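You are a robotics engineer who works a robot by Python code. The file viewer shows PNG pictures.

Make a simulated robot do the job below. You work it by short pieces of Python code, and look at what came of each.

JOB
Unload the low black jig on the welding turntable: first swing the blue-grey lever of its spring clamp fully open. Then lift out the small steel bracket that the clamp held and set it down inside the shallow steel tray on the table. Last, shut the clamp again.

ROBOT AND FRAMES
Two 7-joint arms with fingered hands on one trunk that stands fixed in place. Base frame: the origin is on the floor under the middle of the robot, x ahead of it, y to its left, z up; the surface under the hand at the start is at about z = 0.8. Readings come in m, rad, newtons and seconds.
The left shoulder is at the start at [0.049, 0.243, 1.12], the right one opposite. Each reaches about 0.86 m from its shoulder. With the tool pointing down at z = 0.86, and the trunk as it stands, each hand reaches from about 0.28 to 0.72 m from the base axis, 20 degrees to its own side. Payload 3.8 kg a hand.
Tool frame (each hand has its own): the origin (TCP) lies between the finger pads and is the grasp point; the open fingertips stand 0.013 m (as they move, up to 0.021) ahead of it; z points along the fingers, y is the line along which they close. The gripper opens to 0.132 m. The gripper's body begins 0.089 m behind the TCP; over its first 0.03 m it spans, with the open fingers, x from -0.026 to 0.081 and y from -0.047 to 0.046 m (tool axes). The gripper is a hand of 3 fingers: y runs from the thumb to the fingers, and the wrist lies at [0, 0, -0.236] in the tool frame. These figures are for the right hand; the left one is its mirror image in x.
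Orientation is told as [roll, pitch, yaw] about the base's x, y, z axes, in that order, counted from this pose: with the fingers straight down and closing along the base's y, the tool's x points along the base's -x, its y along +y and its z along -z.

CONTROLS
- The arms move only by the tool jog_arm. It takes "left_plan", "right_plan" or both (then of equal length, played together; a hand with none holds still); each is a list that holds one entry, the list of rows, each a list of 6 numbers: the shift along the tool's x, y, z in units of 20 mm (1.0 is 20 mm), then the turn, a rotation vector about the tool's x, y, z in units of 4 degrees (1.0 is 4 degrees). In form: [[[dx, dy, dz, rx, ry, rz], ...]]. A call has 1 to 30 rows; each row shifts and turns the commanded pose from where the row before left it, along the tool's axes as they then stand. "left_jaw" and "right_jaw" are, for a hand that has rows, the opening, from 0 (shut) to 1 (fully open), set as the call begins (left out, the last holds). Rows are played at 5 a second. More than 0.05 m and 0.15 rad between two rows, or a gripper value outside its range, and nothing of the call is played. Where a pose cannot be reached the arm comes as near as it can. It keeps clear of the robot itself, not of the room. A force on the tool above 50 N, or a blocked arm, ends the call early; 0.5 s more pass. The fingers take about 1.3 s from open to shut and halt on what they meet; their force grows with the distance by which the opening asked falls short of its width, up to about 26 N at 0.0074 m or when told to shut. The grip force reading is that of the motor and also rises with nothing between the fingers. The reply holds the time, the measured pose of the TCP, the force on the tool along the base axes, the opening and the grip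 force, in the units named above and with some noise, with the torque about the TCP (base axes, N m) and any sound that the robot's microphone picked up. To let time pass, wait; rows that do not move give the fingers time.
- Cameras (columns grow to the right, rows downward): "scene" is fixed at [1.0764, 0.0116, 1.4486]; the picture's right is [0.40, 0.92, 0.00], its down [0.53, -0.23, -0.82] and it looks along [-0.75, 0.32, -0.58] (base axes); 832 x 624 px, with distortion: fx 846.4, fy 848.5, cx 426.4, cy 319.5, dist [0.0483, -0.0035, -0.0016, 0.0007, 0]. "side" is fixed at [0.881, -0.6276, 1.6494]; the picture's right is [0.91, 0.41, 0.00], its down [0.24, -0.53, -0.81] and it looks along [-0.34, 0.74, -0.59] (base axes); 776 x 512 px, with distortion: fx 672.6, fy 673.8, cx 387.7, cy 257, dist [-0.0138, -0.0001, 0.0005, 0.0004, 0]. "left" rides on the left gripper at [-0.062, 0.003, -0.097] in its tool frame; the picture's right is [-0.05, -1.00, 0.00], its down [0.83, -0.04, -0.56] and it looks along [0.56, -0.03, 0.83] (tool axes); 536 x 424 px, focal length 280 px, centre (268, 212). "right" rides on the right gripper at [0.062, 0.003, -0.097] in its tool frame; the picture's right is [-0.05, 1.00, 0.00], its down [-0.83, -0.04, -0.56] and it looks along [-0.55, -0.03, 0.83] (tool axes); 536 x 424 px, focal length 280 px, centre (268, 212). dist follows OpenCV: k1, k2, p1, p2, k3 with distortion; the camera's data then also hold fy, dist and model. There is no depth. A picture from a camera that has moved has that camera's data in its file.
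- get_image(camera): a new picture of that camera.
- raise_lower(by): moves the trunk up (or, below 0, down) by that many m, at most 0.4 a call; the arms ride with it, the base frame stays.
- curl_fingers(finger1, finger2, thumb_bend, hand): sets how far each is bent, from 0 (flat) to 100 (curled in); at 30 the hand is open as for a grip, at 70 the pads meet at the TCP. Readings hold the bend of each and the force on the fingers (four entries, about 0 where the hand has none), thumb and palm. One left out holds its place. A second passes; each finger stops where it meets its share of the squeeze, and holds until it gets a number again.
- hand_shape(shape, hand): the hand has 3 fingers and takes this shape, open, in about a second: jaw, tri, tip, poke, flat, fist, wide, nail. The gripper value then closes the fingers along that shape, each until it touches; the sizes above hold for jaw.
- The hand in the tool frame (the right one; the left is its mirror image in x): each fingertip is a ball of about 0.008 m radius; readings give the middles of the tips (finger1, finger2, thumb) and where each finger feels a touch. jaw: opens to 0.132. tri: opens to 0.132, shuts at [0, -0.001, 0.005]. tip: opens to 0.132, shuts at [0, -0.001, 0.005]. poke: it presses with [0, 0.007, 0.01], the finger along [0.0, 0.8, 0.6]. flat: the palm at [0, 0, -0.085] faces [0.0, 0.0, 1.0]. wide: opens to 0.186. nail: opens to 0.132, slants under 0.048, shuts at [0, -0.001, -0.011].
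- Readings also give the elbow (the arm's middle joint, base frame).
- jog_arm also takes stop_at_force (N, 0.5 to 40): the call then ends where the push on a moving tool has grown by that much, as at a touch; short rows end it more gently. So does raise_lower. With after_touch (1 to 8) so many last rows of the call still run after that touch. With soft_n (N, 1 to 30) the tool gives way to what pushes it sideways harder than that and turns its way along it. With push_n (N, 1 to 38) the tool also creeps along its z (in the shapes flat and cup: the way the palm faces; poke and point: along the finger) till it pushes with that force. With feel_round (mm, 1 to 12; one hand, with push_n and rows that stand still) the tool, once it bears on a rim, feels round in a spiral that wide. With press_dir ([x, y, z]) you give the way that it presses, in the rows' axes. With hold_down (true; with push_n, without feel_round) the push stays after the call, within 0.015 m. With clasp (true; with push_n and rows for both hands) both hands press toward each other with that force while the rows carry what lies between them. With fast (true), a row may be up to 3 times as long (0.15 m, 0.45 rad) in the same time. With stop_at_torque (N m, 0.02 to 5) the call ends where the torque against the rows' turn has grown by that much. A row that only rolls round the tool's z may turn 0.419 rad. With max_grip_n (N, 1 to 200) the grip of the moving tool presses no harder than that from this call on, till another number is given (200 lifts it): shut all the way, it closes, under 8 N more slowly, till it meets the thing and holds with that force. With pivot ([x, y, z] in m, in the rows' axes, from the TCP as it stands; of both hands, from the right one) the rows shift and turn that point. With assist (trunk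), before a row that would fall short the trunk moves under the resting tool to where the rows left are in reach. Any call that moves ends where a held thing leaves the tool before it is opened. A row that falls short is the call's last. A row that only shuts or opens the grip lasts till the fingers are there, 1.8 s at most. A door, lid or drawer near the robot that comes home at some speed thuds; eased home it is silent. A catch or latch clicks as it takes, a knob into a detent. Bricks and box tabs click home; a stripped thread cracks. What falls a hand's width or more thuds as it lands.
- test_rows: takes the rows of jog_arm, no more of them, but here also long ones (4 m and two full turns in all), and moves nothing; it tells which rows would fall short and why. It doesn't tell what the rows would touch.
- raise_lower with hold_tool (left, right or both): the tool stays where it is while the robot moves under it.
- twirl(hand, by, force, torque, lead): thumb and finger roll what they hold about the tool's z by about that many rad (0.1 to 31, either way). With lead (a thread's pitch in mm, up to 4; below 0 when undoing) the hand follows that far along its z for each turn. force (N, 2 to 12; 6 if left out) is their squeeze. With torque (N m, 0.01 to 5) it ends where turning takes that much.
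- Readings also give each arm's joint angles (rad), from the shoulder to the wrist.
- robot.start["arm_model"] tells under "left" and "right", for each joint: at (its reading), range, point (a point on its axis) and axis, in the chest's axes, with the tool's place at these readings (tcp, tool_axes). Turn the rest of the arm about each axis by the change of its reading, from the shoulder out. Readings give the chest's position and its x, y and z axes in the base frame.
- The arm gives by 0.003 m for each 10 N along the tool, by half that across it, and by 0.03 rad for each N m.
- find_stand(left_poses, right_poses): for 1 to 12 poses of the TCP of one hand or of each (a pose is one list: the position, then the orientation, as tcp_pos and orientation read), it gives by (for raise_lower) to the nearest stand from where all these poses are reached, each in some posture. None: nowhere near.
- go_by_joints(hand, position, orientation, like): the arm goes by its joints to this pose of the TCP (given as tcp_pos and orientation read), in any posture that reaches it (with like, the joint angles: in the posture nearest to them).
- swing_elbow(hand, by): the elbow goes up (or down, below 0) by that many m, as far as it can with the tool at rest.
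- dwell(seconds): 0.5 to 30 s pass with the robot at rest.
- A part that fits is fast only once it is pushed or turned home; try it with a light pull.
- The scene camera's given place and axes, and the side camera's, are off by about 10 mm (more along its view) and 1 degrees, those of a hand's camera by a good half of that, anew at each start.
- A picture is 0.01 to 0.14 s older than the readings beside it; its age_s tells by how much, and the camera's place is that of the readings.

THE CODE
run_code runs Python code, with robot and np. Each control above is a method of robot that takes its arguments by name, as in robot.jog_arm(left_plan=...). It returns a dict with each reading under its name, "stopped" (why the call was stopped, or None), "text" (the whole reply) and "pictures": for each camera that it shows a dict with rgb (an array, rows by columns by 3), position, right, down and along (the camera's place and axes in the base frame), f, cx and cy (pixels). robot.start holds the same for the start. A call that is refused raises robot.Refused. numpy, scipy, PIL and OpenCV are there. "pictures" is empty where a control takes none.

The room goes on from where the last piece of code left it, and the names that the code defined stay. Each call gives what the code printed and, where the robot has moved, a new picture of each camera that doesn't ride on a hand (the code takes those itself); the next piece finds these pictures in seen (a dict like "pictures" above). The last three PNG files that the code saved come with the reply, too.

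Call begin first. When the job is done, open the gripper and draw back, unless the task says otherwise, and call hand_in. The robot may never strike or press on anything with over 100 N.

Request:
begin()

```text
The code runs in /workdir/runs/start0.
clock: 0.0
left_tcp_pos: [0.3036, 0.3184, 1.1003]
left_orientation: [0.0, -0.001, 0.001]
left_ft_force: [0.6, 0.4, -0.1]
left_ft_torque: [-0.01, 0.02, 0.01]
left_grip_width: 0.1319
left_grasp_force: 0.1
left_shape: jaw
left_bend: [30.0, 30.0, 30.0]
left_finger forces: [0.0, 0.0, 0.0, 0.1, 0.1, 0.1]
left_fingertips: [[-0.012, 0.074, 0.0051], [0.0118, 0.0743, 0.0049], [-0.0002, -0.0748, 0.004]]
left_joint angles: [0.351, 1.99, 0.592, 2.169, -0.906, 1.766, -0.674]
left_elbow: [0.1065, 0.5264, 1.2611]
right_tcp_pos: [0.4391, 0.0339, 1.0547]
right_orientation: [0.0, 0.002, -0.002]
right_ft_force: [0.3, -0.1, 0.2]
right_ft_torque: [0.01, 0.03, 0.0]
right_grip_width: 0.1318
right_grasp_force: 0.1
right_shape: jaw
right_bend: [30.0, 30.0, 30.0]
right_finger forces: [0.1, 0.0, 0.0, 0.1, 0.1, 0.1]
right_fingertips: [[0.0125, 0.0731, 0.0053], [-0.0114, 0.0739, 0.0048], [-0.0003, -0.0756, 0.0042]]
right_joint angles: [2.105, 0.609, -1.141, 1.574, 1.817, -1.77, -0.098]
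right_elbow: [0.3832, -0.2518, 1.2269]
trunk travel left (down, up): [-0.425, 0.057]
chest position: [0.0238, -0.0004, 1.1277]
chest axes: [[0.9395, -0.0002, -0.3425], [0.0002, 1.0, 0.0], [0.3425, -0.0001, 0.9395]]
at 0 s; pictures: scene, side
```

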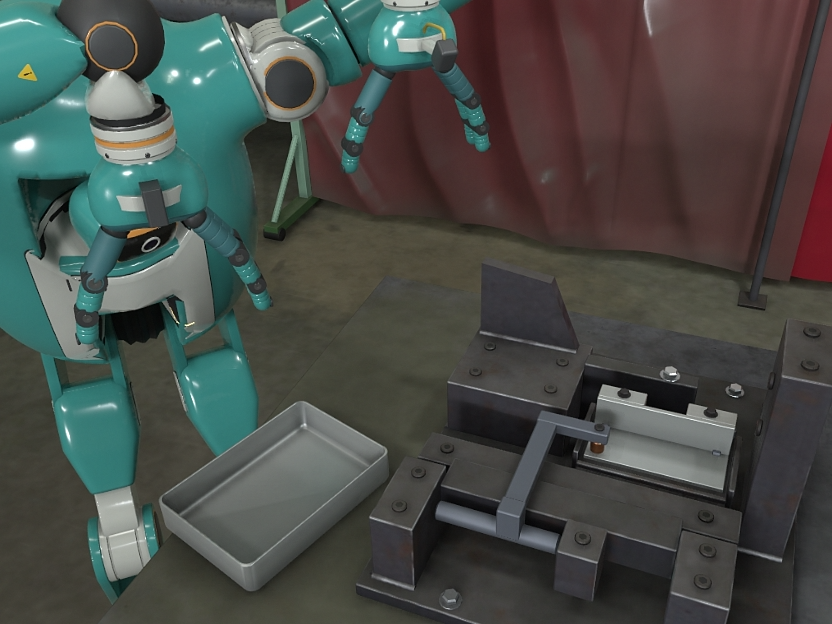

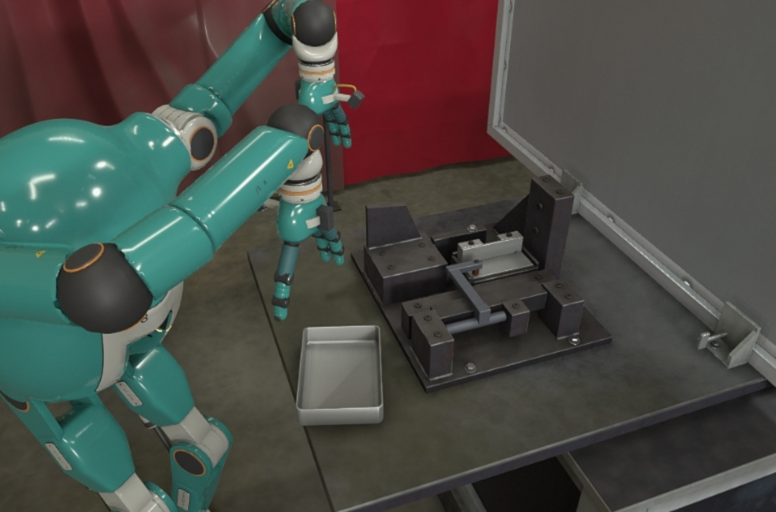

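```python
from PIL import Image
import cv2
print(robot.start.keys())
print(robot.start['arm_model'])
P0=robot.start['pictures']
for k,v in P0.items(): print(k,{a:b for a,b in v.items() if a!='rgb'})
def crop(pic,box,s,name):
    im=Image.fromarray(pic['rgb']).crop(box)
    im=im.resize((int(im.width*s),int(im.height*s)),Image.BICUBIC); im.save(name)
crop(P0['scene'],(400,330,800,624),3,'a.png')
crop(P0['side'],(350,160,630,400),4,'b.png')
r=robot.get_image(camera='left'); print(r['text']); L=r['pictures']['left']
r=robot.get_image(camera='right'); R_=r['pictures']['right']
Image.fromarray(np.hstack([L['rgb'],R_['rgb']])).save('c.png')
```

```text
dict_keys(['stopped', 'text', 'clock', 'left_tcp_pos', 'left_orientation', 'left_ft_force', 'left_ft_torque', 'left_grip_width', 'left_grasp_force', 'left_shape', 'left_bend', 'left_finger forces', 'left_fingertips', 'left_joint angles', 'left_elbow', 'right_tcp_pos', 'right_orientation', 'right_ft_force', 'right_ft_torque', 'right_grip_width', 'right_grasp_force', 'right_shape', 'right_bend', 'right_finger forces', 'right_fingertips', 'right_joint angles', 'right_elbow', 'trunk travel left (down, up)', 'chest position', 'chest axes', 'pictures', 'arm_model'])
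{'left': {'at': [0.35133, 1.9902, 0.59149, 2.17014, -0.90583, 1.76645, -0.6744], 'range': [[-1.15192, 2.96706], [-0.40143, 2.56563], [-2.56563, 2.56563], [0.03491, 2.51327], [-2.86234, 2.86234], [-2.00713, 2.00713], [-3.00197, 3.00197]], 'point': [[0.02, 0.1739, 0.0], [0.027, 0.2425, 0.0012], [0.0231, 0.3311, 0.0399], [0.0312, 0.5288, 0.1524], [0.0886, 0.4732, 0.2122], [0.1916, 0.3183, 0.2918], [0.2105, 0.3183, 0.2401]], 'axis': [[0.0, -0.9553, -0.2955], [0.9389, -0.1017, 0.3288], [0.041, -0.9155, -0.4003], [0.8072, 0.2665, -0.5267], [-0.5094, 0.7654, -0.3934], [0.7328, 0.6254, 0.2679], [-0.3434, 0.0001, 0.9392]], 'slides': [False, False, False, False, False, False, False], 'tcp': [0.2728, 0.3183, 0.0698], 'tool_axes': [[-0.9392, -0.0013, -0.3434], [-0.0012, 1.0, -0.0005], [0.3434, -0.0001, -0.9392]]}, 'right': {'at': [2.10434, 0.60964, -1.1411, 1.57429, 1.81706, -1.76959, -0.09791], 'range': [[-1.15192, 2.96706], [-0.40143, 2.56563], [-2.56563, 2.56563], [0.03491, 2.51327], [-2.86234, 2.86234], [-2.00713, 2.00713], [-3.00197, 3.00197]], 'point': [[0.02, -0.1739, 0.0], [0.0376, -0.2338, 0.0294], [0.1169, -0.2481, 0.0829], [0.3027, -0.2527, 0.2142], [0.3293, -0.1641, 0.2515], [0.3341, 0.0333, 0.2959], [0.3529, 0.0333, 0.2442]], 'axis': [[0.0, -0.9553, 0.2955], [0.5086, -0.2544, -0.8225], [0.8201, -0.1479, 0.5528], [-0.5717, -0.1669, 0.8033], [0.0237, 0.9753, 0.2195], [0.9348, -0.0995, 0.3411], [0.3428, 0.0005, -0.9394]], 'slides': [False, False, False, False, False, False, False], 'tcp': [0.4151, 0.0334, 0.0739], 'tool_axes': [[-0.9394, 0.0018, -0.3428], [0.0015, 1.0, 0.0011], [0.3428, 0.0005, -0.9394]]}}
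scene {'position': array([1.0764, 0.0116, 1.4486]), 'right': array([0.3961, 0.9182, 0.    ]), 'down': array([ 0.5295, -0.2284, -0.817 ]), 'along': array([-0.7501,  0.3236, -0.5767]), 'f': 846.4, 'cx': 426.4, 'cy': 319.5, 'fy': 848.5, 'dist': array([ 0.0483, -0.0035, -0.0016,  0.0007,  0.    ]), 'model': 'radial', 'age_s': 0.054}
right {'position': array([0.3758, 0.0372, 1.1538]), 'right': array([0.0548, 0.9985, 0.0015]), 'down': array([ 0.8298, -0.0464,  0.556 ]), 'along': array([ 0.5553, -0.0292, -0.8312]), 'f': 279.5, 'cx': 268.0, 'cy': 212.0, 'age_s': 0.022}
left {'position': array([0.3657, 0.3224, 1.1966]), 'right': array([ 5.410e-02, -9.985e-01, -4.000e-04]), 'down': array([-0.83  , -0.0452,  0.5559]), 'along': array([-0.5551, -0.0297, -0.8313]), 'f': 279.5, 'cx': 268.0, 'cy': 212.0, 'age_s': 0.054}
side {'position': array([ 0.881 , -0.6276,  1.6494]), 'right': array([0.9099, 0.4149, 0.    ]), 'down': array([ 0.2435, -0.534 , -0.8097]), 'along': array([-0.3359,  0.7367, -0.5869]), 'f': 672.6, 'cx': 387.7, 'cy': 257.0, 'fy': 673.8, 'dist': array([-0.0138, -0.0001,  0.0005,  0.0004,  0.    ]), 'model': 'radial', 'age_s': 0.022}
taken
at 0 s; pictures: a.png, b.png, c.png
```

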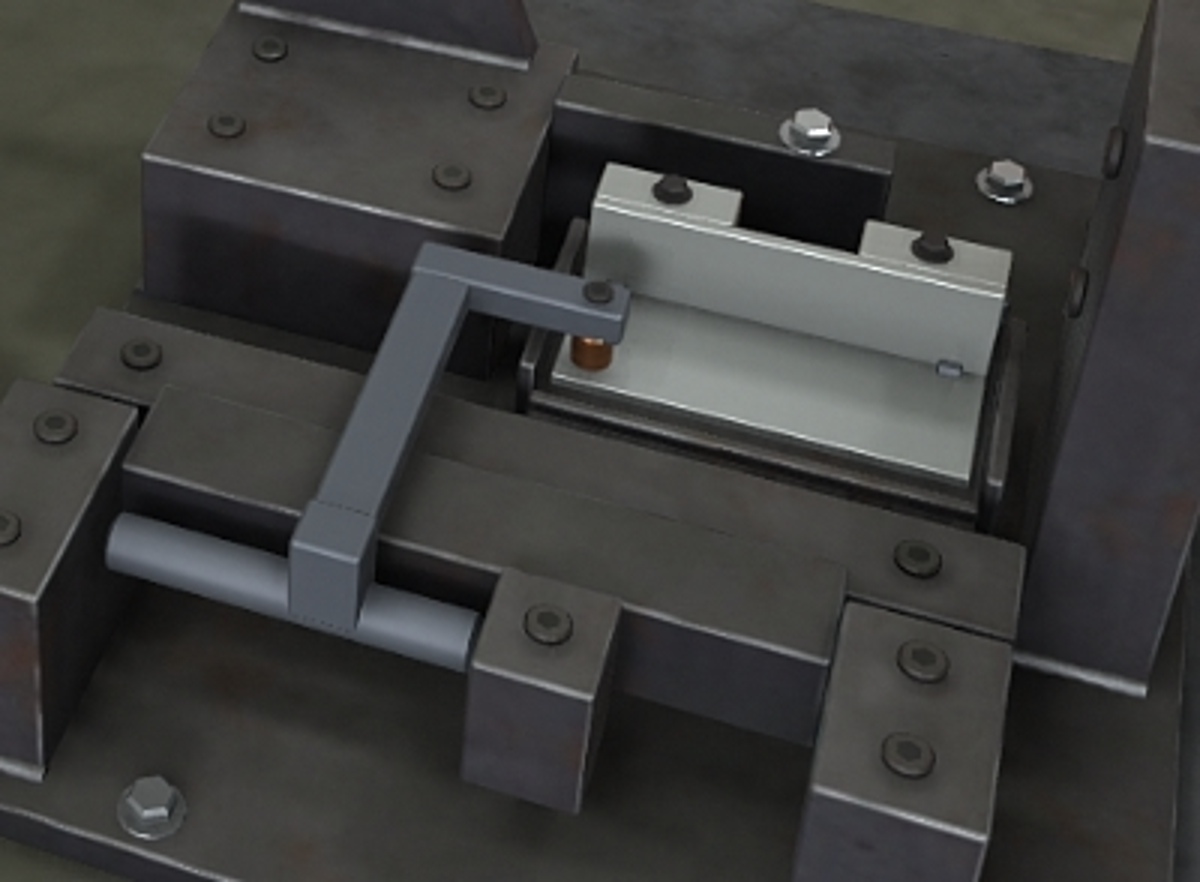

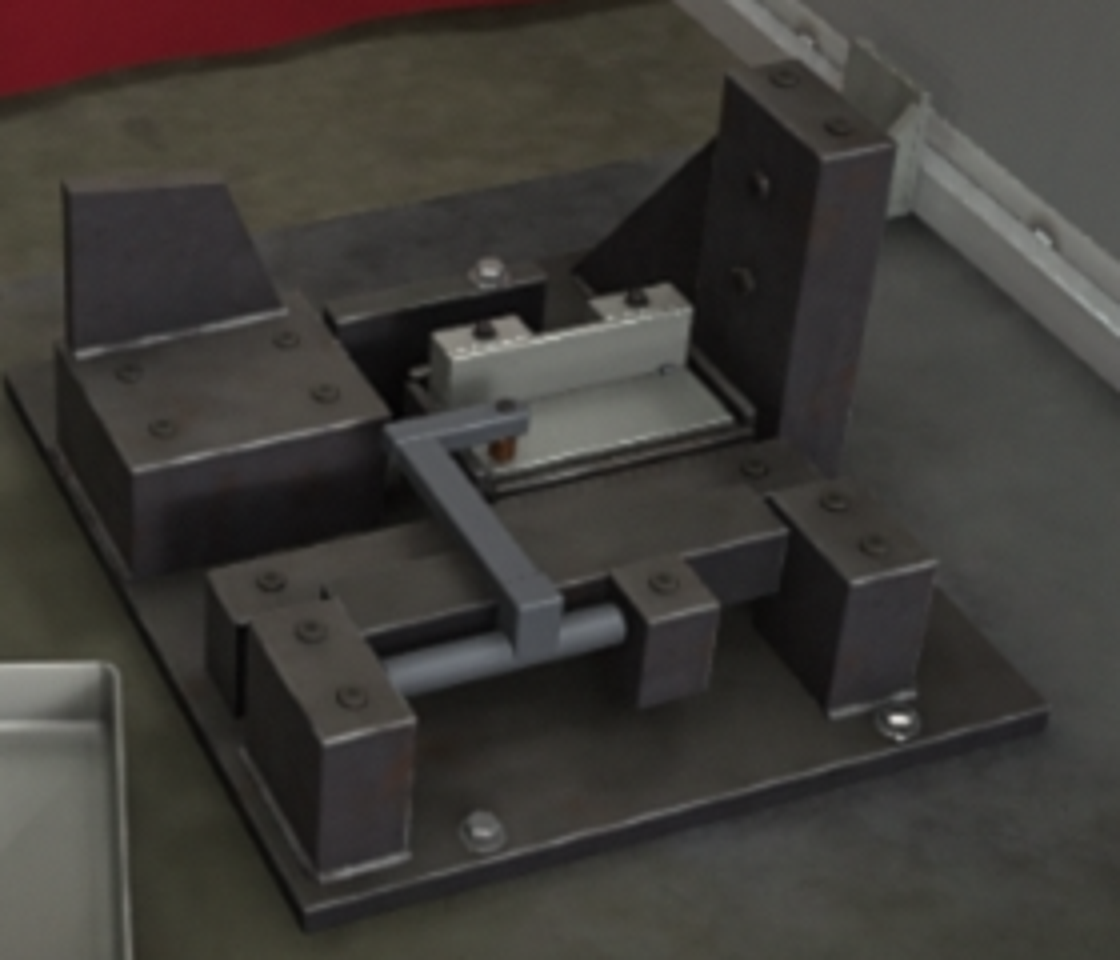

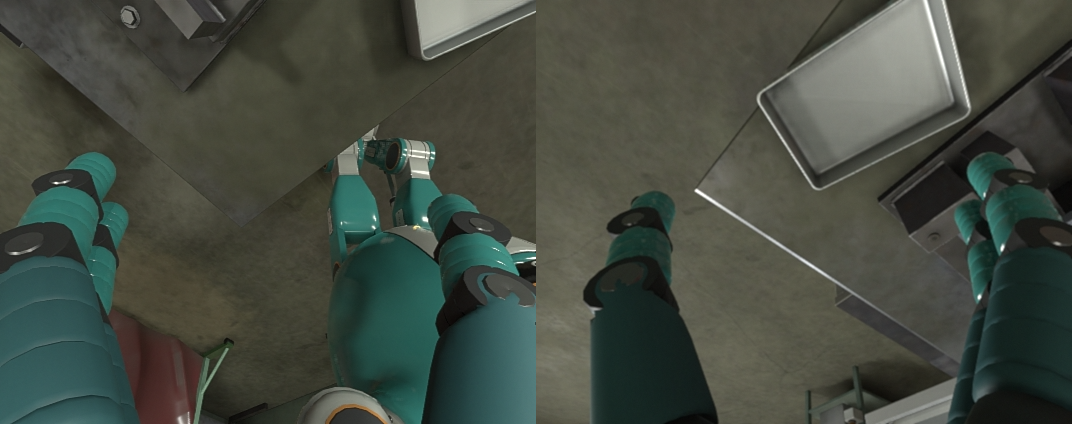

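```python
from scipy.spatial.transform import Rotation as Rot
def ray(p,u,v):
    fx=p['f']; fy=p.get('fy',fx)
    K=np.array([[fx,0,p['cx']],[0,fy,p['cy']],[0,0,1.]])
    d=p.get('dist',np.zeros(5))
    x,y=cv2.undistortPoints(np.array([[[u,v]]],float),K,np.array(d,float))[0,0]
    w=np.array(p['right'])*x+np.array(p['down'])*y+np.array(p['along'])
    return np.array(p['position'],float),w/np.linalg.norm(w)
def proj(p,X):
    X=np.atleast_2d(X)-np.array(p['position'])
    c=np.stack([X@p['right'],X@p['down'],X@p['along']],1)
    fx=p['f']; fy=p.get('fy',fx)
    K=np.array([[fx,0,p['cx']],[0,fy,p['cy']],[0,0,1.]])
    d=p.get('dist',np.zeros(5))
    return cv2.projectPoints(c,np.zeros(3),np.zeros(3),K,np.array(d,float))[0][:,0]
def tri(obs):
    A=np.zeros((3,3));b=np.zeros(3)
    rs=[ray(*o) for o in obs]
    for o,d in rs:
        M=np.eye(3)-np.outer(d,d);A+=M;b+=M@o
    X=np.linalg.solve(A,b)
    return X,[float(np.linalg.norm(np.cross(X-o,d))) for o,d in rs]
def onz(p,u,v,z):
    o,d=ray(p,u,v); return o+d*(z-o[2])/d[2]
sc=lambda u,v:(P0['scene'],400+u/3,330+v/3)
sd=lambda u,v:(P0['side'],350+u/4,160+v/4)
pts={'padscrew':((598,290),(505,405)),'elbow_out':((425,243),(385,428)),'heel_topR':((360,560),(560,598)),'heel_topL':((290,542),(520,608)),
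'pin1':((672,187),(485,329)),'pin2':((932,246),(637,297)),'br_frontR':((968,478),(738,420)),'br_topL':((592,205),(447,362)),'br_topR':((1005,293),(692,308)),
'bolt':((152,803),(483,830)),'bolt2':((812,128),(490,270)),'screwA':((548,622),(663,582)),'screwB':((140,352),(270,580)),'screwC':((917,557),(755,467)),'blk':((450,175),(324,392)),'shaftR':((470,640),(622,622)),'tower':((1148,140),(822,155))}
for k,(a,b) in pts.items():
    X,e=tri([sc(*a),sd(*b)]); print(k,X.round(4),np.round(e,4))
for a,b in [((302,402),(303,327)),((387,449),(380,326)),((250,567),(383,408)),((160,497),(297,409))]:
    X,e=tri([(P0['scene'],*a),(P0['side'],*b)]);print('tray',X.round(4),np.round(e,4))
```

```text
padscrew [0.5985 0.3935 0.8945] [0.0114 0.0114]
elbow_out [0.5506 0.3593 0.8882] [0.0106 0.0106]
heel_topR [0.6626 0.2747 0.8882] [0.0118 0.0118]
heel_topL [0.6493 0.2593 0.8892] [0.0115 0.0115]
pin1 [0.5738 0.4361 0.9043] [0.0108 0.0108]
pin2 [0.6347 0.4896 0.9085] [0.0118 0.0118]
br_frontR [0.6959 0.4623 0.8724] [0.0144 0.0144]
br_topL [0.5622 0.4145 0.8947] [0.0108 0.0108]
br_topR [0.6608 0.4961 0.9067] [0.0131 0.0131]
bolt [0.6524 0.2164 0.7957] [0.013 0.013]
bolt2 [0.5533 0.5085 0.8903] [0.0111 0.0111]
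screwA [0.6981 0.3152 0.88  ] [0.013 0.013]
screwB [0.5297 0.2673 0.8563] [0.0103 0.0103]
screwC [0.7123 0.432  0.8689] [0.0138 0.0138]
blk [0.5058 0.3963 0.871 ] [0.0102 0.0102]
shaftR [0.6851 0.2994 0.8649] [0.0135 0.0135]
tower [0.7176 0.4641 1.0234] [0.0099 0.0099]
tray [0.3387 0.1723 0.8024] [0.0055 0.0055]
tray [0.4723 0.2252 0.8184] [0.011 0.011]
tray [0.5538 0.0586 0.8046] [0.0121 0.0121]
tray [ 0.4271 -0.0022  0.8018] [0.0095 0.0095]
at 0 s; pictures: none, as the robot has not moved
```

```python
R0=np.diag([-1.,1,-1])
def Rof(o): return Rot.from_euler('xyz',o).as_matrix()@R0
def oof(R): return Rot.from_matrix(R@R0).as_euler('xyz')
S={'r':robot.start}
def upd(r):
    if 'left_tcp_pos' in r: S['r']=r
    return r
def pose(h):
    r=S['r']; return np.array(r[h+'_tcp_pos'],float),Rof(r[h+'_orientation'])
def rows_path(p,R,path):
    rows=[]
    for q,Q in path:
        d=R.T@(q-p); w=Rot.from_matrix(R.T@Q).as_rotvec()
        rows.append([*(d/0.02),*(np.degrees(w)/4)]); p,R=q,Q
    return [[float(x) for x in r] for r in rows]
def interp(p,R,q,Q,step=0.02,astep=0.08,n=None):
    w=Rot.from_matrix(R.T@Q).as_rotvec()
    if n is None: n=max(1,int(np.ceil(max(np.linalg.norm(q-p)/step,np.linalg.norm(w)/astep))))
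    return [(p+(q-p)*i/n,R@Rot.from_rotvec(w*i/n).as_matrix()) for i in range(1,n+1)]
def show(r,h):
    print('t',r.get('clock'),'stop',r['stopped'],h,'pos',r[h+'_tcp_pos'],'ori',r[h+'_orientation'],'F',r[h+'_ft_force'],'T',r[h+'_ft_torque'],'w',r[h+'_grip_width'],'g',r[h+'_grasp_force'],'ff',r[h+'_finger forces'])
def move(h,q,Q=None,step=0.02,astep=0.08,jaw=None,n=None,verbose=True,**kw):
    p,R=pose(h)
    if Q is None: Q=R
    rows=rows_path(p,R,interp(p,R,np.array(q,float),Q,step,astep,n))
    for i in range(0,len(rows),30):
        a={h+'_plan':[rows[i:i+30]]}
        if jaw is not None: a[h+'_jaw']=jaw
        r=upd(robot.jog_arm(**a,**kw))
        if r['stopped']: break
    if verbose: show(r,h)
    return r
def test(h,poses,step=0.03):
    p,R=pose(h); path=[]; a,A=p,R
    for q,Q in poses:
        path+=interp(a,A,np.array(q,float),Q,n=max(1,min(30//len(poses),6))); a,A=np.array(q,float),Q
    r=robot.test_rows(**{h+'_plan':[rows_path(p,R,path)]}); print(r['text']); return r
def Ry(deg): return Rof([0,0,np.radians(deg)])
for yaw in [-48,0,42,90,132]:
    print(yaw,robot.find_stand(left_poses=[[0.61,0.455,0.89,0,0,np.radians(yaw)],[0.61,0.455,0.96,0,0,np.radians(yaw)]])['text'])
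test('left',[([0.5,0.36,1.10],Ry(0))])
test('left',[([0.55,0.38,1.10],Rof([0,-0.5,0.3]))])
test('right',[([0.47,0.1,1.06],Ry(55))])
```

```text
-48 by: None
0 by: None
42 by: None
90 by: None
132 by: None
every row is in reach
left fingertips at the last pose, as now bent (base frame): [[0.511, 0.434, 1.095], [0.487, 0.434, 1.095], [0.5, 0.285, 1.096]]
every row is in reach
left fingertips at the last pose, as now bent (base frame): [[0.54, 0.455, 1.101], [0.52, 0.448, 1.09], [0.574, 0.309, 1.096]]
every row is in reach
right fingertips at the last pose, as now bent (base frame): [[0.402, 0.132, 1.056], [0.415, 0.152, 1.056], [0.531, 0.057, 1.057]]
at 0 s; pictures: scene, side
```

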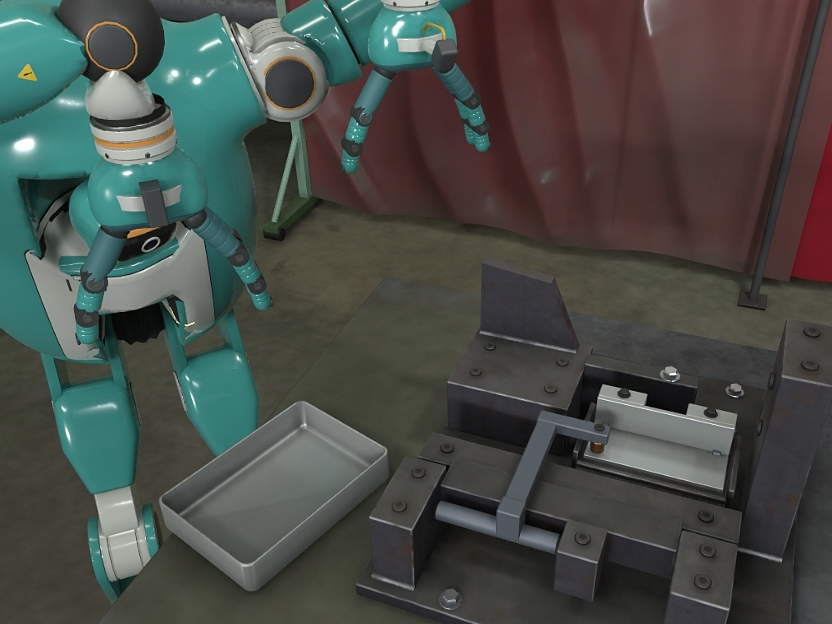

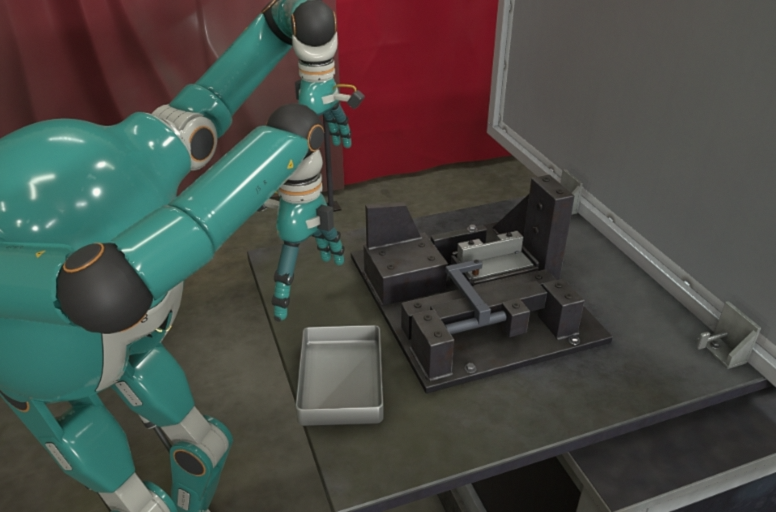

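```python
views=[]
def snap(h,name=None,s=2):
    r=robot.get_image(camera=h); p=r['pictures'][h]; views.append(p)
    if name:
        im=Image.fromarray(p['rgb']); im.resize((im.width*s,im.height*s),Image.BICUBIC).save(name)
    print('view',len(views)-1,np.round(p['position'],4),np.round(p['along'],3))
    return p
fixed=[]
def snapfixed():
    a=robot.get_image(camera='scene')['pictures']['scene']; b=robot.get_image(camera='side')['pictures']['side']
    fixed.append((S['r'],a,b)); return a,b
views+= [L,R_]
snapfixed()
r=move('left',[0.57,0.38,1.10],Rof([0,-0.6,0.4]))
robot.dwell(seconds=0.5)
snap('left','a.png'); snapfixed()
print(r['text'])
```

```text
t 3.3 stop None left pos [0.5715, 0.3797, 1.0995] ori [0.002, -0.602, 0.399] F [0.6, -0.1, -0.1] T [-0.03, -0.01, 0.0] w 0.1319 g 0.1 ff [0.0, 0.0, 0.1, 0.0, 0.0, 0.1]
view 2 [0.5662 0.3811 1.2166] [ 0.024 -0.023 -1.   ]
clock: 3.3
left_tcp_pos: [0.5715, 0.3797, 1.0995]
left_orientation: [0.002, -0.602, 0.399]
left_ft_force: [0.6, -0.1, -0.1]
left_ft_torque: [-0.03, -0.01, 0.0]
left_grip_width: 0.1319
left_grasp_force: 0.1
left_shape: jaw
left_bend: [30.0, 30.0, 30.0]
left_finger forces: [0.0, 0.0, 0.1, 0.0, 0.0, 0.1]
left_fingertips: [[-0.012, 0.074, 0.0051], [0.0118, 0.0743, 0.0049], [-0.0002, -0.0748, 0.004]]
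left_joint angles: [-0.164, 2.431, 0.564, 1.712, -1.375, 1.023, -0.487]
left_elbow: [0.1734, 0.4445, 1.3376]
right_tcp_pos: [0.4391, 0.0337, 1.0547]
right_orientation: [0.0, 0.002, -0.002]
right_ft_force: [0.2, 0.1, 0.4]
right_ft_torque: [0.02, -0.03, 0.03]
right_grip_width: 0.1318
right_grasp_force: 0.1
right_shape: jaw
right_bend: [30.0, 30.0, 30.0]
right_finger forces: [0.0, 0.0, 0.1, 0.0, 0.0, 0.1]
right_fingertips: [[0.0125, 0.0731, 0.0053], [-0.0114, 0.0739, 0.0048], [-0.0003, -0.0756, 0.0042]]
right_joint angles: [2.103, 0.609, -1.141, 1.574, 1.817, -1.77, -0.098]
right_elbow: [0.3832, -0.2518, 1.2269]
left joints allow a turn about the tool's z of: [2.443, -3.491]
trunk travel left (down, up): [-0.425, 0.057]
chest position: [0.0238, -0.0007, 1.1279]
chest axes: [[0.9397, 0.0001, -0.342], [0.0, 1.0, 0.0003], [0.342, -0.0002, 0.9397]]
at 4 s; pictures: scene, side, a.png
```

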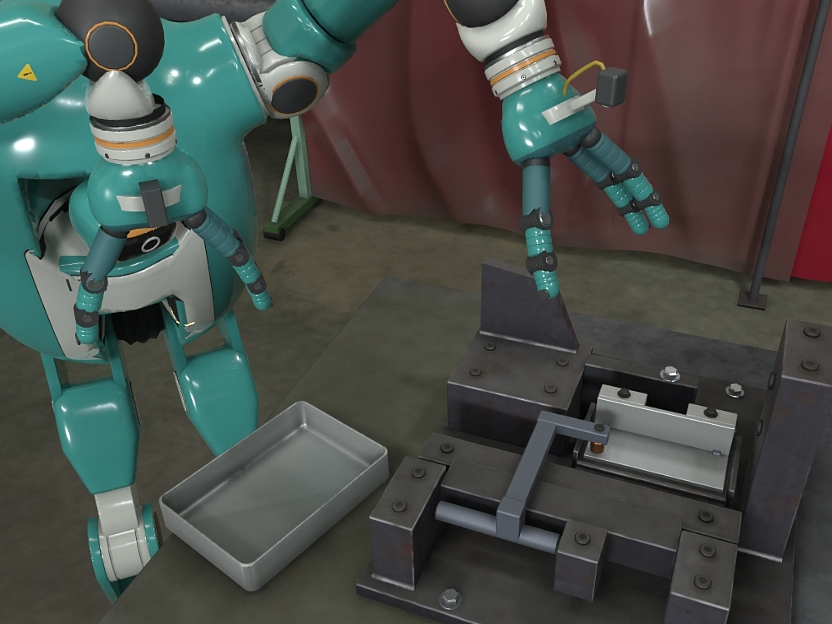

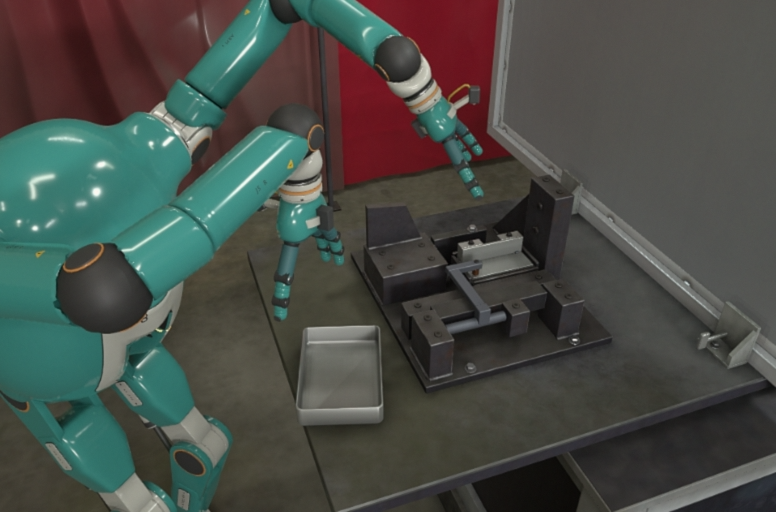

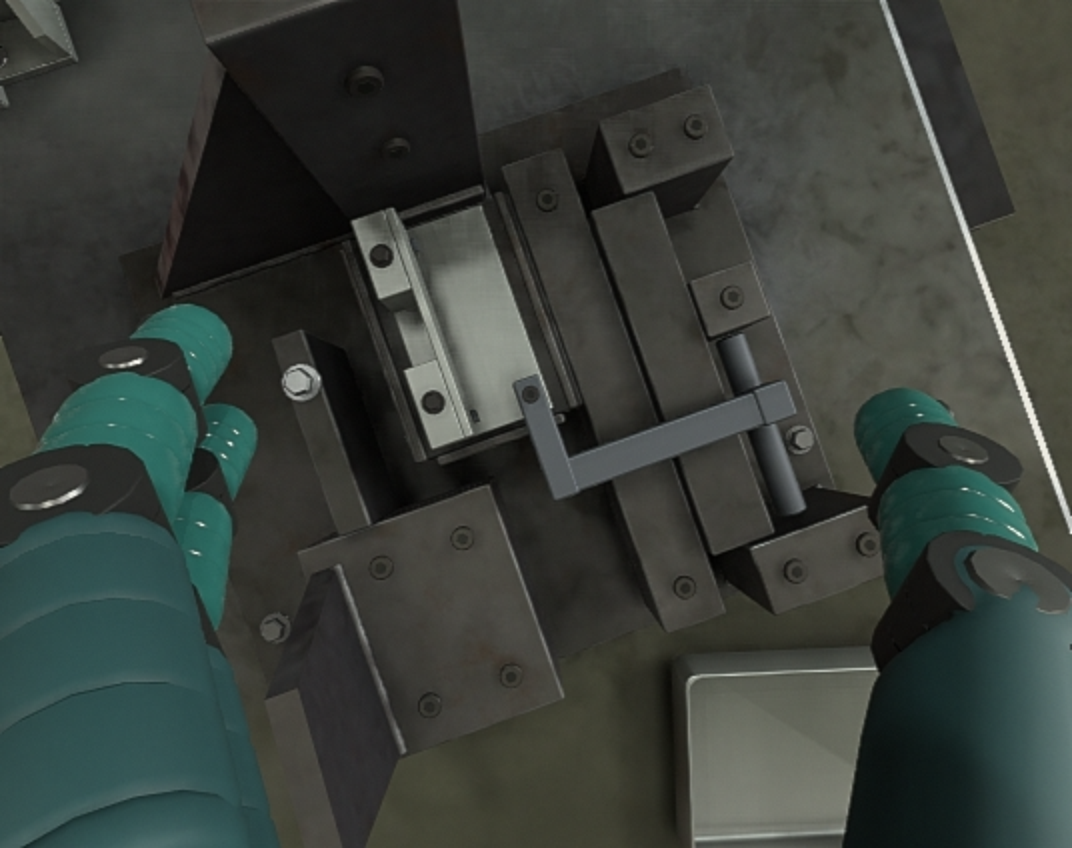

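```python
ims=[]
for i,(q,o) in enumerate([([0.60,0.42,1.08],[0,-0.85,0.73]),([0.62,0.27,1.06],[0.35,-0.6,0.5]),([0.48,0.40,1.07],[-0.1,-0.9,-0.1])]):
    r=move('left',q,Rof(o)); upd(robot.dwell(seconds=0.5))
    snap('left','abc'[i]+'.png'); snapfixed()
```

```text
t 5.5 stop None left pos [0.5971, 0.4196, 1.0813] ori [0.001, -0.851, 0.722] F [0.7, 0.4, 0.0] T [0.02, 0.03, 0.05] w 0.1319 g 0.0 ff [0.0, 0.1, 0.0, 0.0, 0.0, 0.0]
view 3 [0.573  0.4015 1.1917] [ 0.211  0.149 -0.966]
t 8.1 stop None left pos [0.6079, 0.3537, 1.0722] ori [0.165, -0.743, 0.62] F [-0.2, -0.1, -0.9] T [-0.01, 0.0, 0.02] w 0.1319 g 0.1 ff [0.1, 0.1, 0.0, 0.0, 0.1, 0.0]
view 4 [0.5996 0.3337 1.1862] [ 0.058  0.176 -0.983]
t 12.1 stop None left pos [0.4788, 0.4019, 1.0704] ori [-0.098, -0.903, -0.102] F [0.6, 0.0, -0.6] T [0.0, 0.01, 0.01] w 0.1319 g 0.1 ff [0.0, 0.0, 0.1, 0.1, 0.1, 0.0]
view 5 [0.4436 0.4179 1.18  ] [ 0.293 -0.14  -0.946]
at 13 s; pictures: scene, side, a.png, b.png, c.png
```

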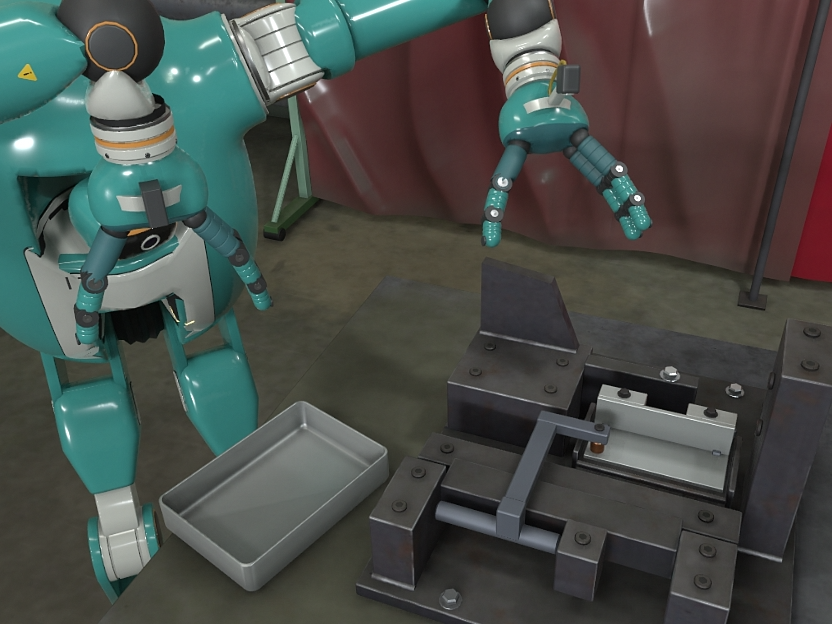

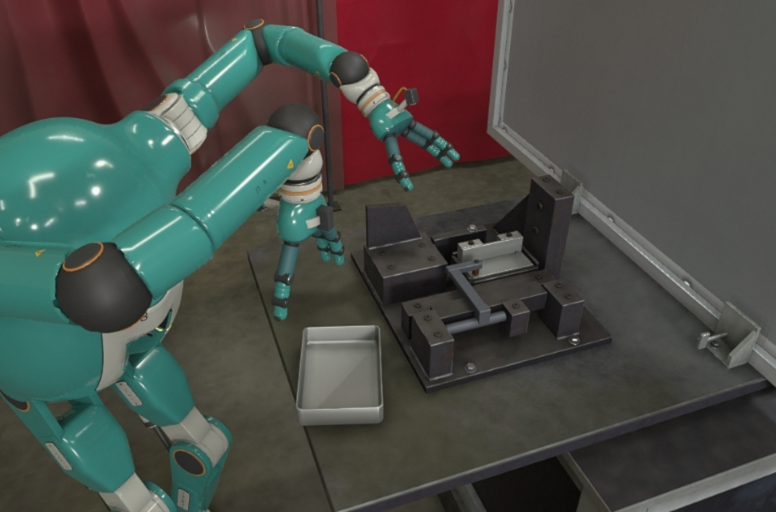

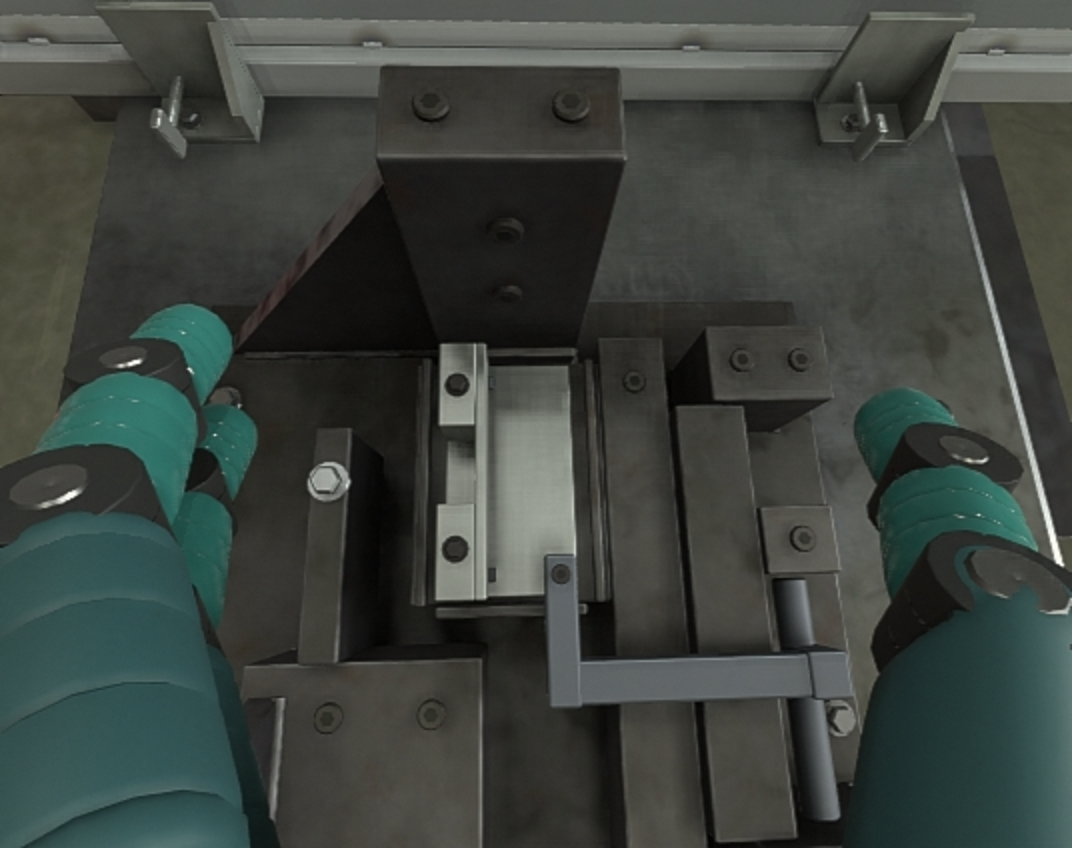

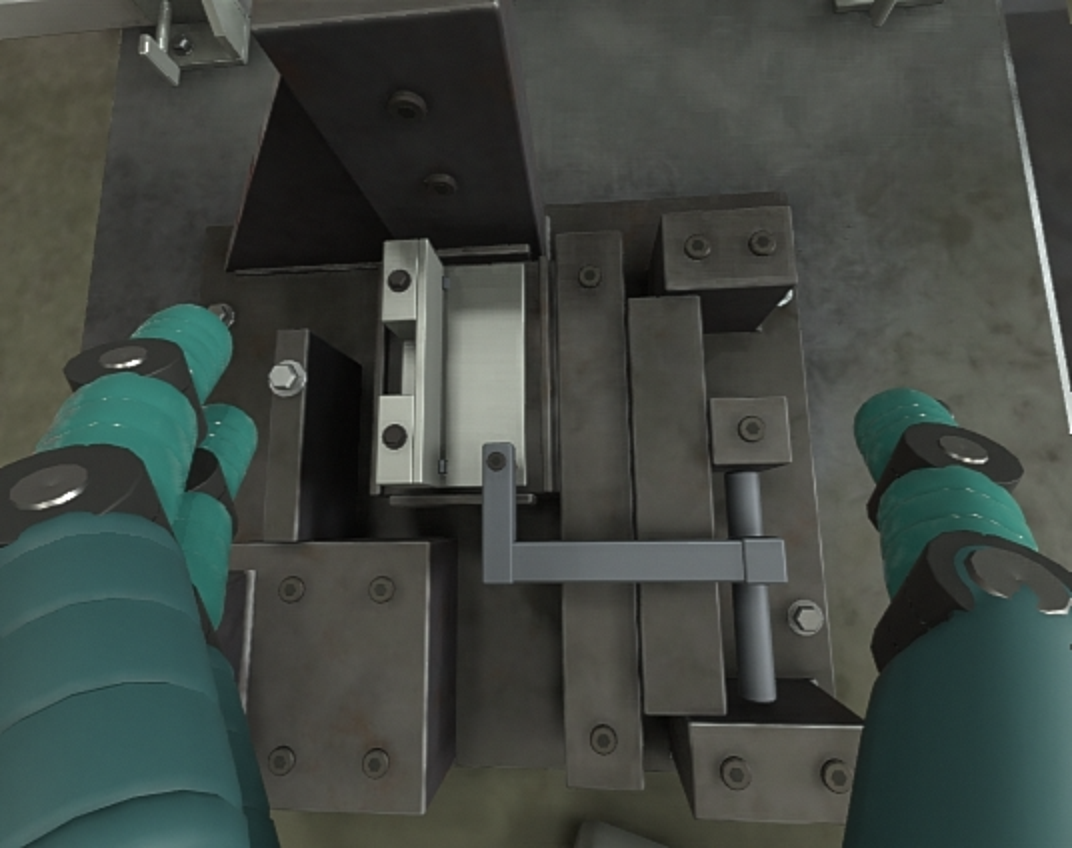

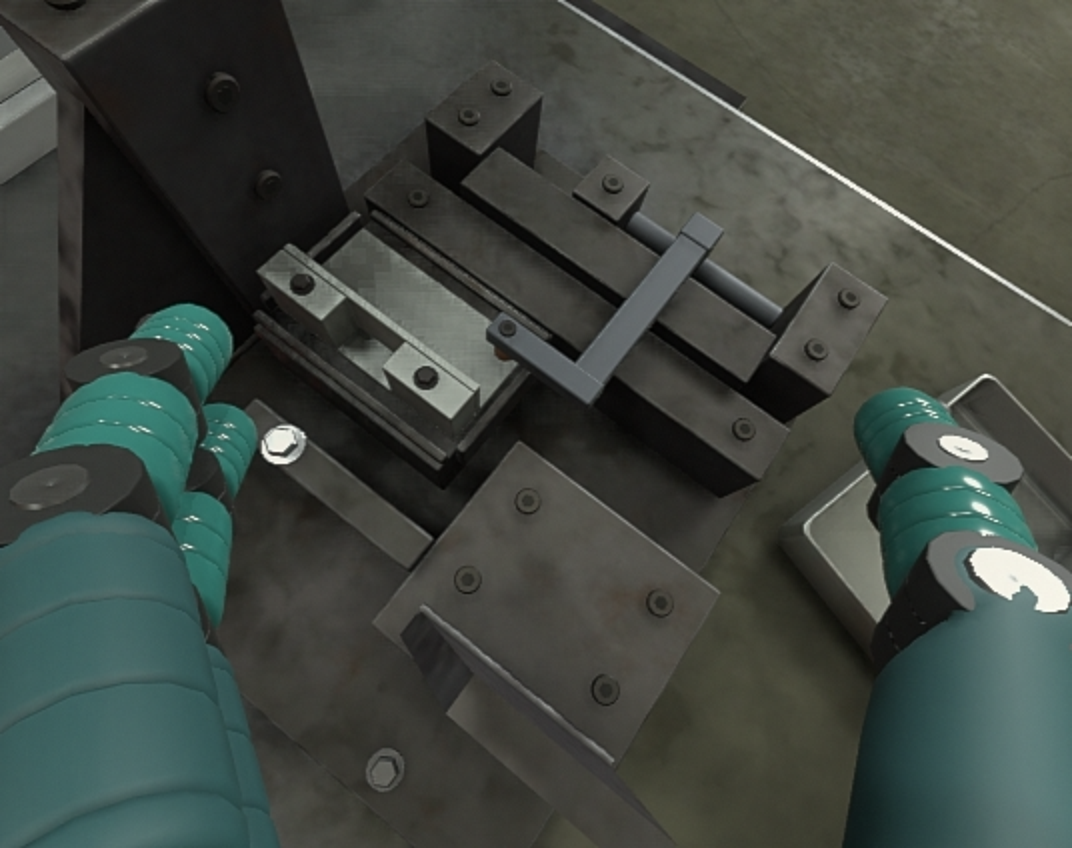

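```python
from scipy.optimize import least_squares
O={2:dict(pad=(530,393),pin1=(433,402),pin2=(380,255),A=(732,296),B=(684,587),C=(546,199),b1=(461,538),b2=(380,567),b3=(511,676),b4=(429,705),bolt=(799,438),bolt2=(299,382),D1=(640,145),D2=(695,126),E1=(795,570),E2=(868,544),tw1=(365,80),tw2=(397,148)),
3:dict(pad=(561,573),pin1=(455,548),pin2=(456,384),A=(802,538),C=(634,381),b1=(431,714),b2=(328,717),bolt=(841,717),bolt2=(326,481),D1=(741,359),D2=(798,359),tw1=(506,230),tw2=(508,293),top1=(430,104),top2=(571,104)),
4:dict(pad=(496,460),pin1=(394,436),pin2=(398,280),A=(750,428),B=(603,739),C=(589,275),b1=(381,589),b2=(290,589),b3=(375,763),b4=(281,761),bolt=(805,618),bolt2=(286,376),D1=(697,246),D2=(762,243),E1=(735,772),E2=(835,774),tw1=(406,105),tw2=(441,184)),
5:dict(pad=(507,327),pin1=(426,377),pin2=(301,283),A=(612,183),B=(743,428),C=(417,197),b1=(527,501),b2=(467,579),b3=(659,602),b4=(605,689),bolt2=(283,443),D1=(468,116),D2=(501,87),E1=(816,349),E2=(848,298),tw1=(222,91),tw2=(267,183))}
obs=[(k,n,u/2,v/2) for k,d in O.items() for n,(u,v) in d.items()]
Osc=dict(pad=(598,290),pin1=(672,187),pin2=(932,246),A=(548,622),B=(140,352),C=(917,557),b1=(450,175),b2=(487,95),b3=(226,123),b4=(269,47),bolt=(152,803),bolt2=(812,128),D1=(923,660),D2=(908,753),E1=(55,425),E2=(0,527))
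Osd=dict(pad=(505,405),pin1=(485,329),pin2=(637,297),A=(663,582),B=(270,580),C=(755,467),b1=(324,392),b2=(287,339),b3=(163,427),b4=(129,373),bolt=(483,830),bolt2=(490,270),D1=(833,501),D2=(875,544),E1=(310,630),E2=(351,696),top1=(785,76),top2=(840,126),tw1=(758,184),tw2=(741,280))
obs+=[('scene',n,400+u/3,330+v/3) for n,(u,v) in Osc.items()]+[('side',n,350+u/4,160+v/4) for n,(u,v) in Osd.items()]
def adj(p,c):
    M=np.stack([p['right'],p['down'],p['along']],1)
    U,_,Vt=np.linalg.svd(M); M=U@Vt
    M2=M@Rot.from_rotvec(c[3:6]).as_matrix()
    q={k:v for k,v in p.items()}; q['position']=np.array(p['position'])+M@c[:3]; q['right'],q['down'],q['along']=M2.T
    return q
names=sorted({o[1] for o in obs})
def getp(k): return views[k] if isinstance(k,int) else P0[k]
X0=np.array([tri([(getp(k),u,v) for k,n,u,v in obs if n==m])[0] for m in names])
# fingertips (ball centres) seen by the fixed cameras
def tipw(r,h,i): return np.array(r[h+'_tcp_pos'])+Rof(r[h+'_orientation'])@np.array(r[h+'_fingertips'][i])
ims=[]
for r,a,b in fixed:
    row=[]
    for p in (a,b):
        for i in (2,0):
            u,v=proj(p,tipw(r,'left',i))[0]
            u,v=int(u),int(v)
            row.append(np.array(Image.fromarray(p['rgb']).crop((u-25,v-25,u+25,v+25)).resize((250,250),Image.BICUBIC)))
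            print((u-25,v-25),end=' ')
    print(); ims.append(np.hstack(row))
Image.fromarray(np.vstack(ims)).save('a.png')
def res(x):
    cl,cs,cd=x[:6],x[6:12],x[12:18]; X=x[18:].reshape(-1,3)
    cams={k:adj(getp(k),cl if isinstance(k,int) else (cs if k=='scene' else cd)) for k in {o[0] for o in obs}}
    e=[(proj(cams[k],X[names.index(n)])[0]-[u,v])/0.5 for k,n,u,v in obs]
    return np.concatenate(e+[cl[:3]/0.004,cl[3:]/0.008,cs[:3]/0.012,cs[3:]/0.015,cd[:3]/0.012,cd[3:]/0.015])
sol=least_squares(res,np.concatenate([np.zeros(18),X0.ravel()]),loss='soft_l1')
print(sol.x[:18].reshape(3,6).round(4),np.sqrt(np.mean(sol.fun**2))*0.5)
X=dict(zip(names,sol.x[18:].reshape(-1,3)))
for n in names: print(n,X[n].round(4))
```

```text
(309, 121) (447, 103) (267, 140) (314, 107) 
(515, 253) (631, 184) (445, 158) (445, 114) 
(606, 290) (660, 197) (481, 159) (452, 116) 
(536, 336) (602, 218) (474, 187) (445, 133) 
(455, 199) (611, 185) (374, 150) (422, 120) 
[[-0.005  -0.0021  0.0035  0.0027 -0.0051 -0.0054]
 [ 0.0066 -0.0011 -0.0166  0.0113 -0.0194  0.0166]
 [ 0.0091 -0.0118  0.021   0.0094 -0.016  -0.0021]] 0.28801147410880873
A [0.6879 0.3118 0.8965]
B [0.5245 0.2591 0.8801]
C [0.6984 0.4335 0.8794]
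D1 [0.7422 0.3966 0.899 ]
D2 [0.7658 0.373  0.8991]
E1 [0.5622 0.2135 0.8996]
E2 [0.5935 0.1826 0.8993]
b1 [0.4961 0.3912 0.889 ]
b2 [0.4614 0.4261 0.8891]
b3 [0.4374 0.332  0.8897]
b4 [0.4025 0.3666 0.8896]
bolt [0.6466 0.2073 0.823 ]
bolt2 [0.5379 0.5095 0.9006]
pad [0.587  0.3915 0.909 ]
pin1 [0.56   0.436  0.9158]
pin2 [0.6181 0.495  0.9151]
top1 [0.6656 0.5407 1.0262]
top2 [0.7009 0.5054 1.0265]
tw1 [0.6671 0.5058 0.9863]
tw2 [0.6669 0.5056 0.9325]
at 13 s; pictures: a.png
```

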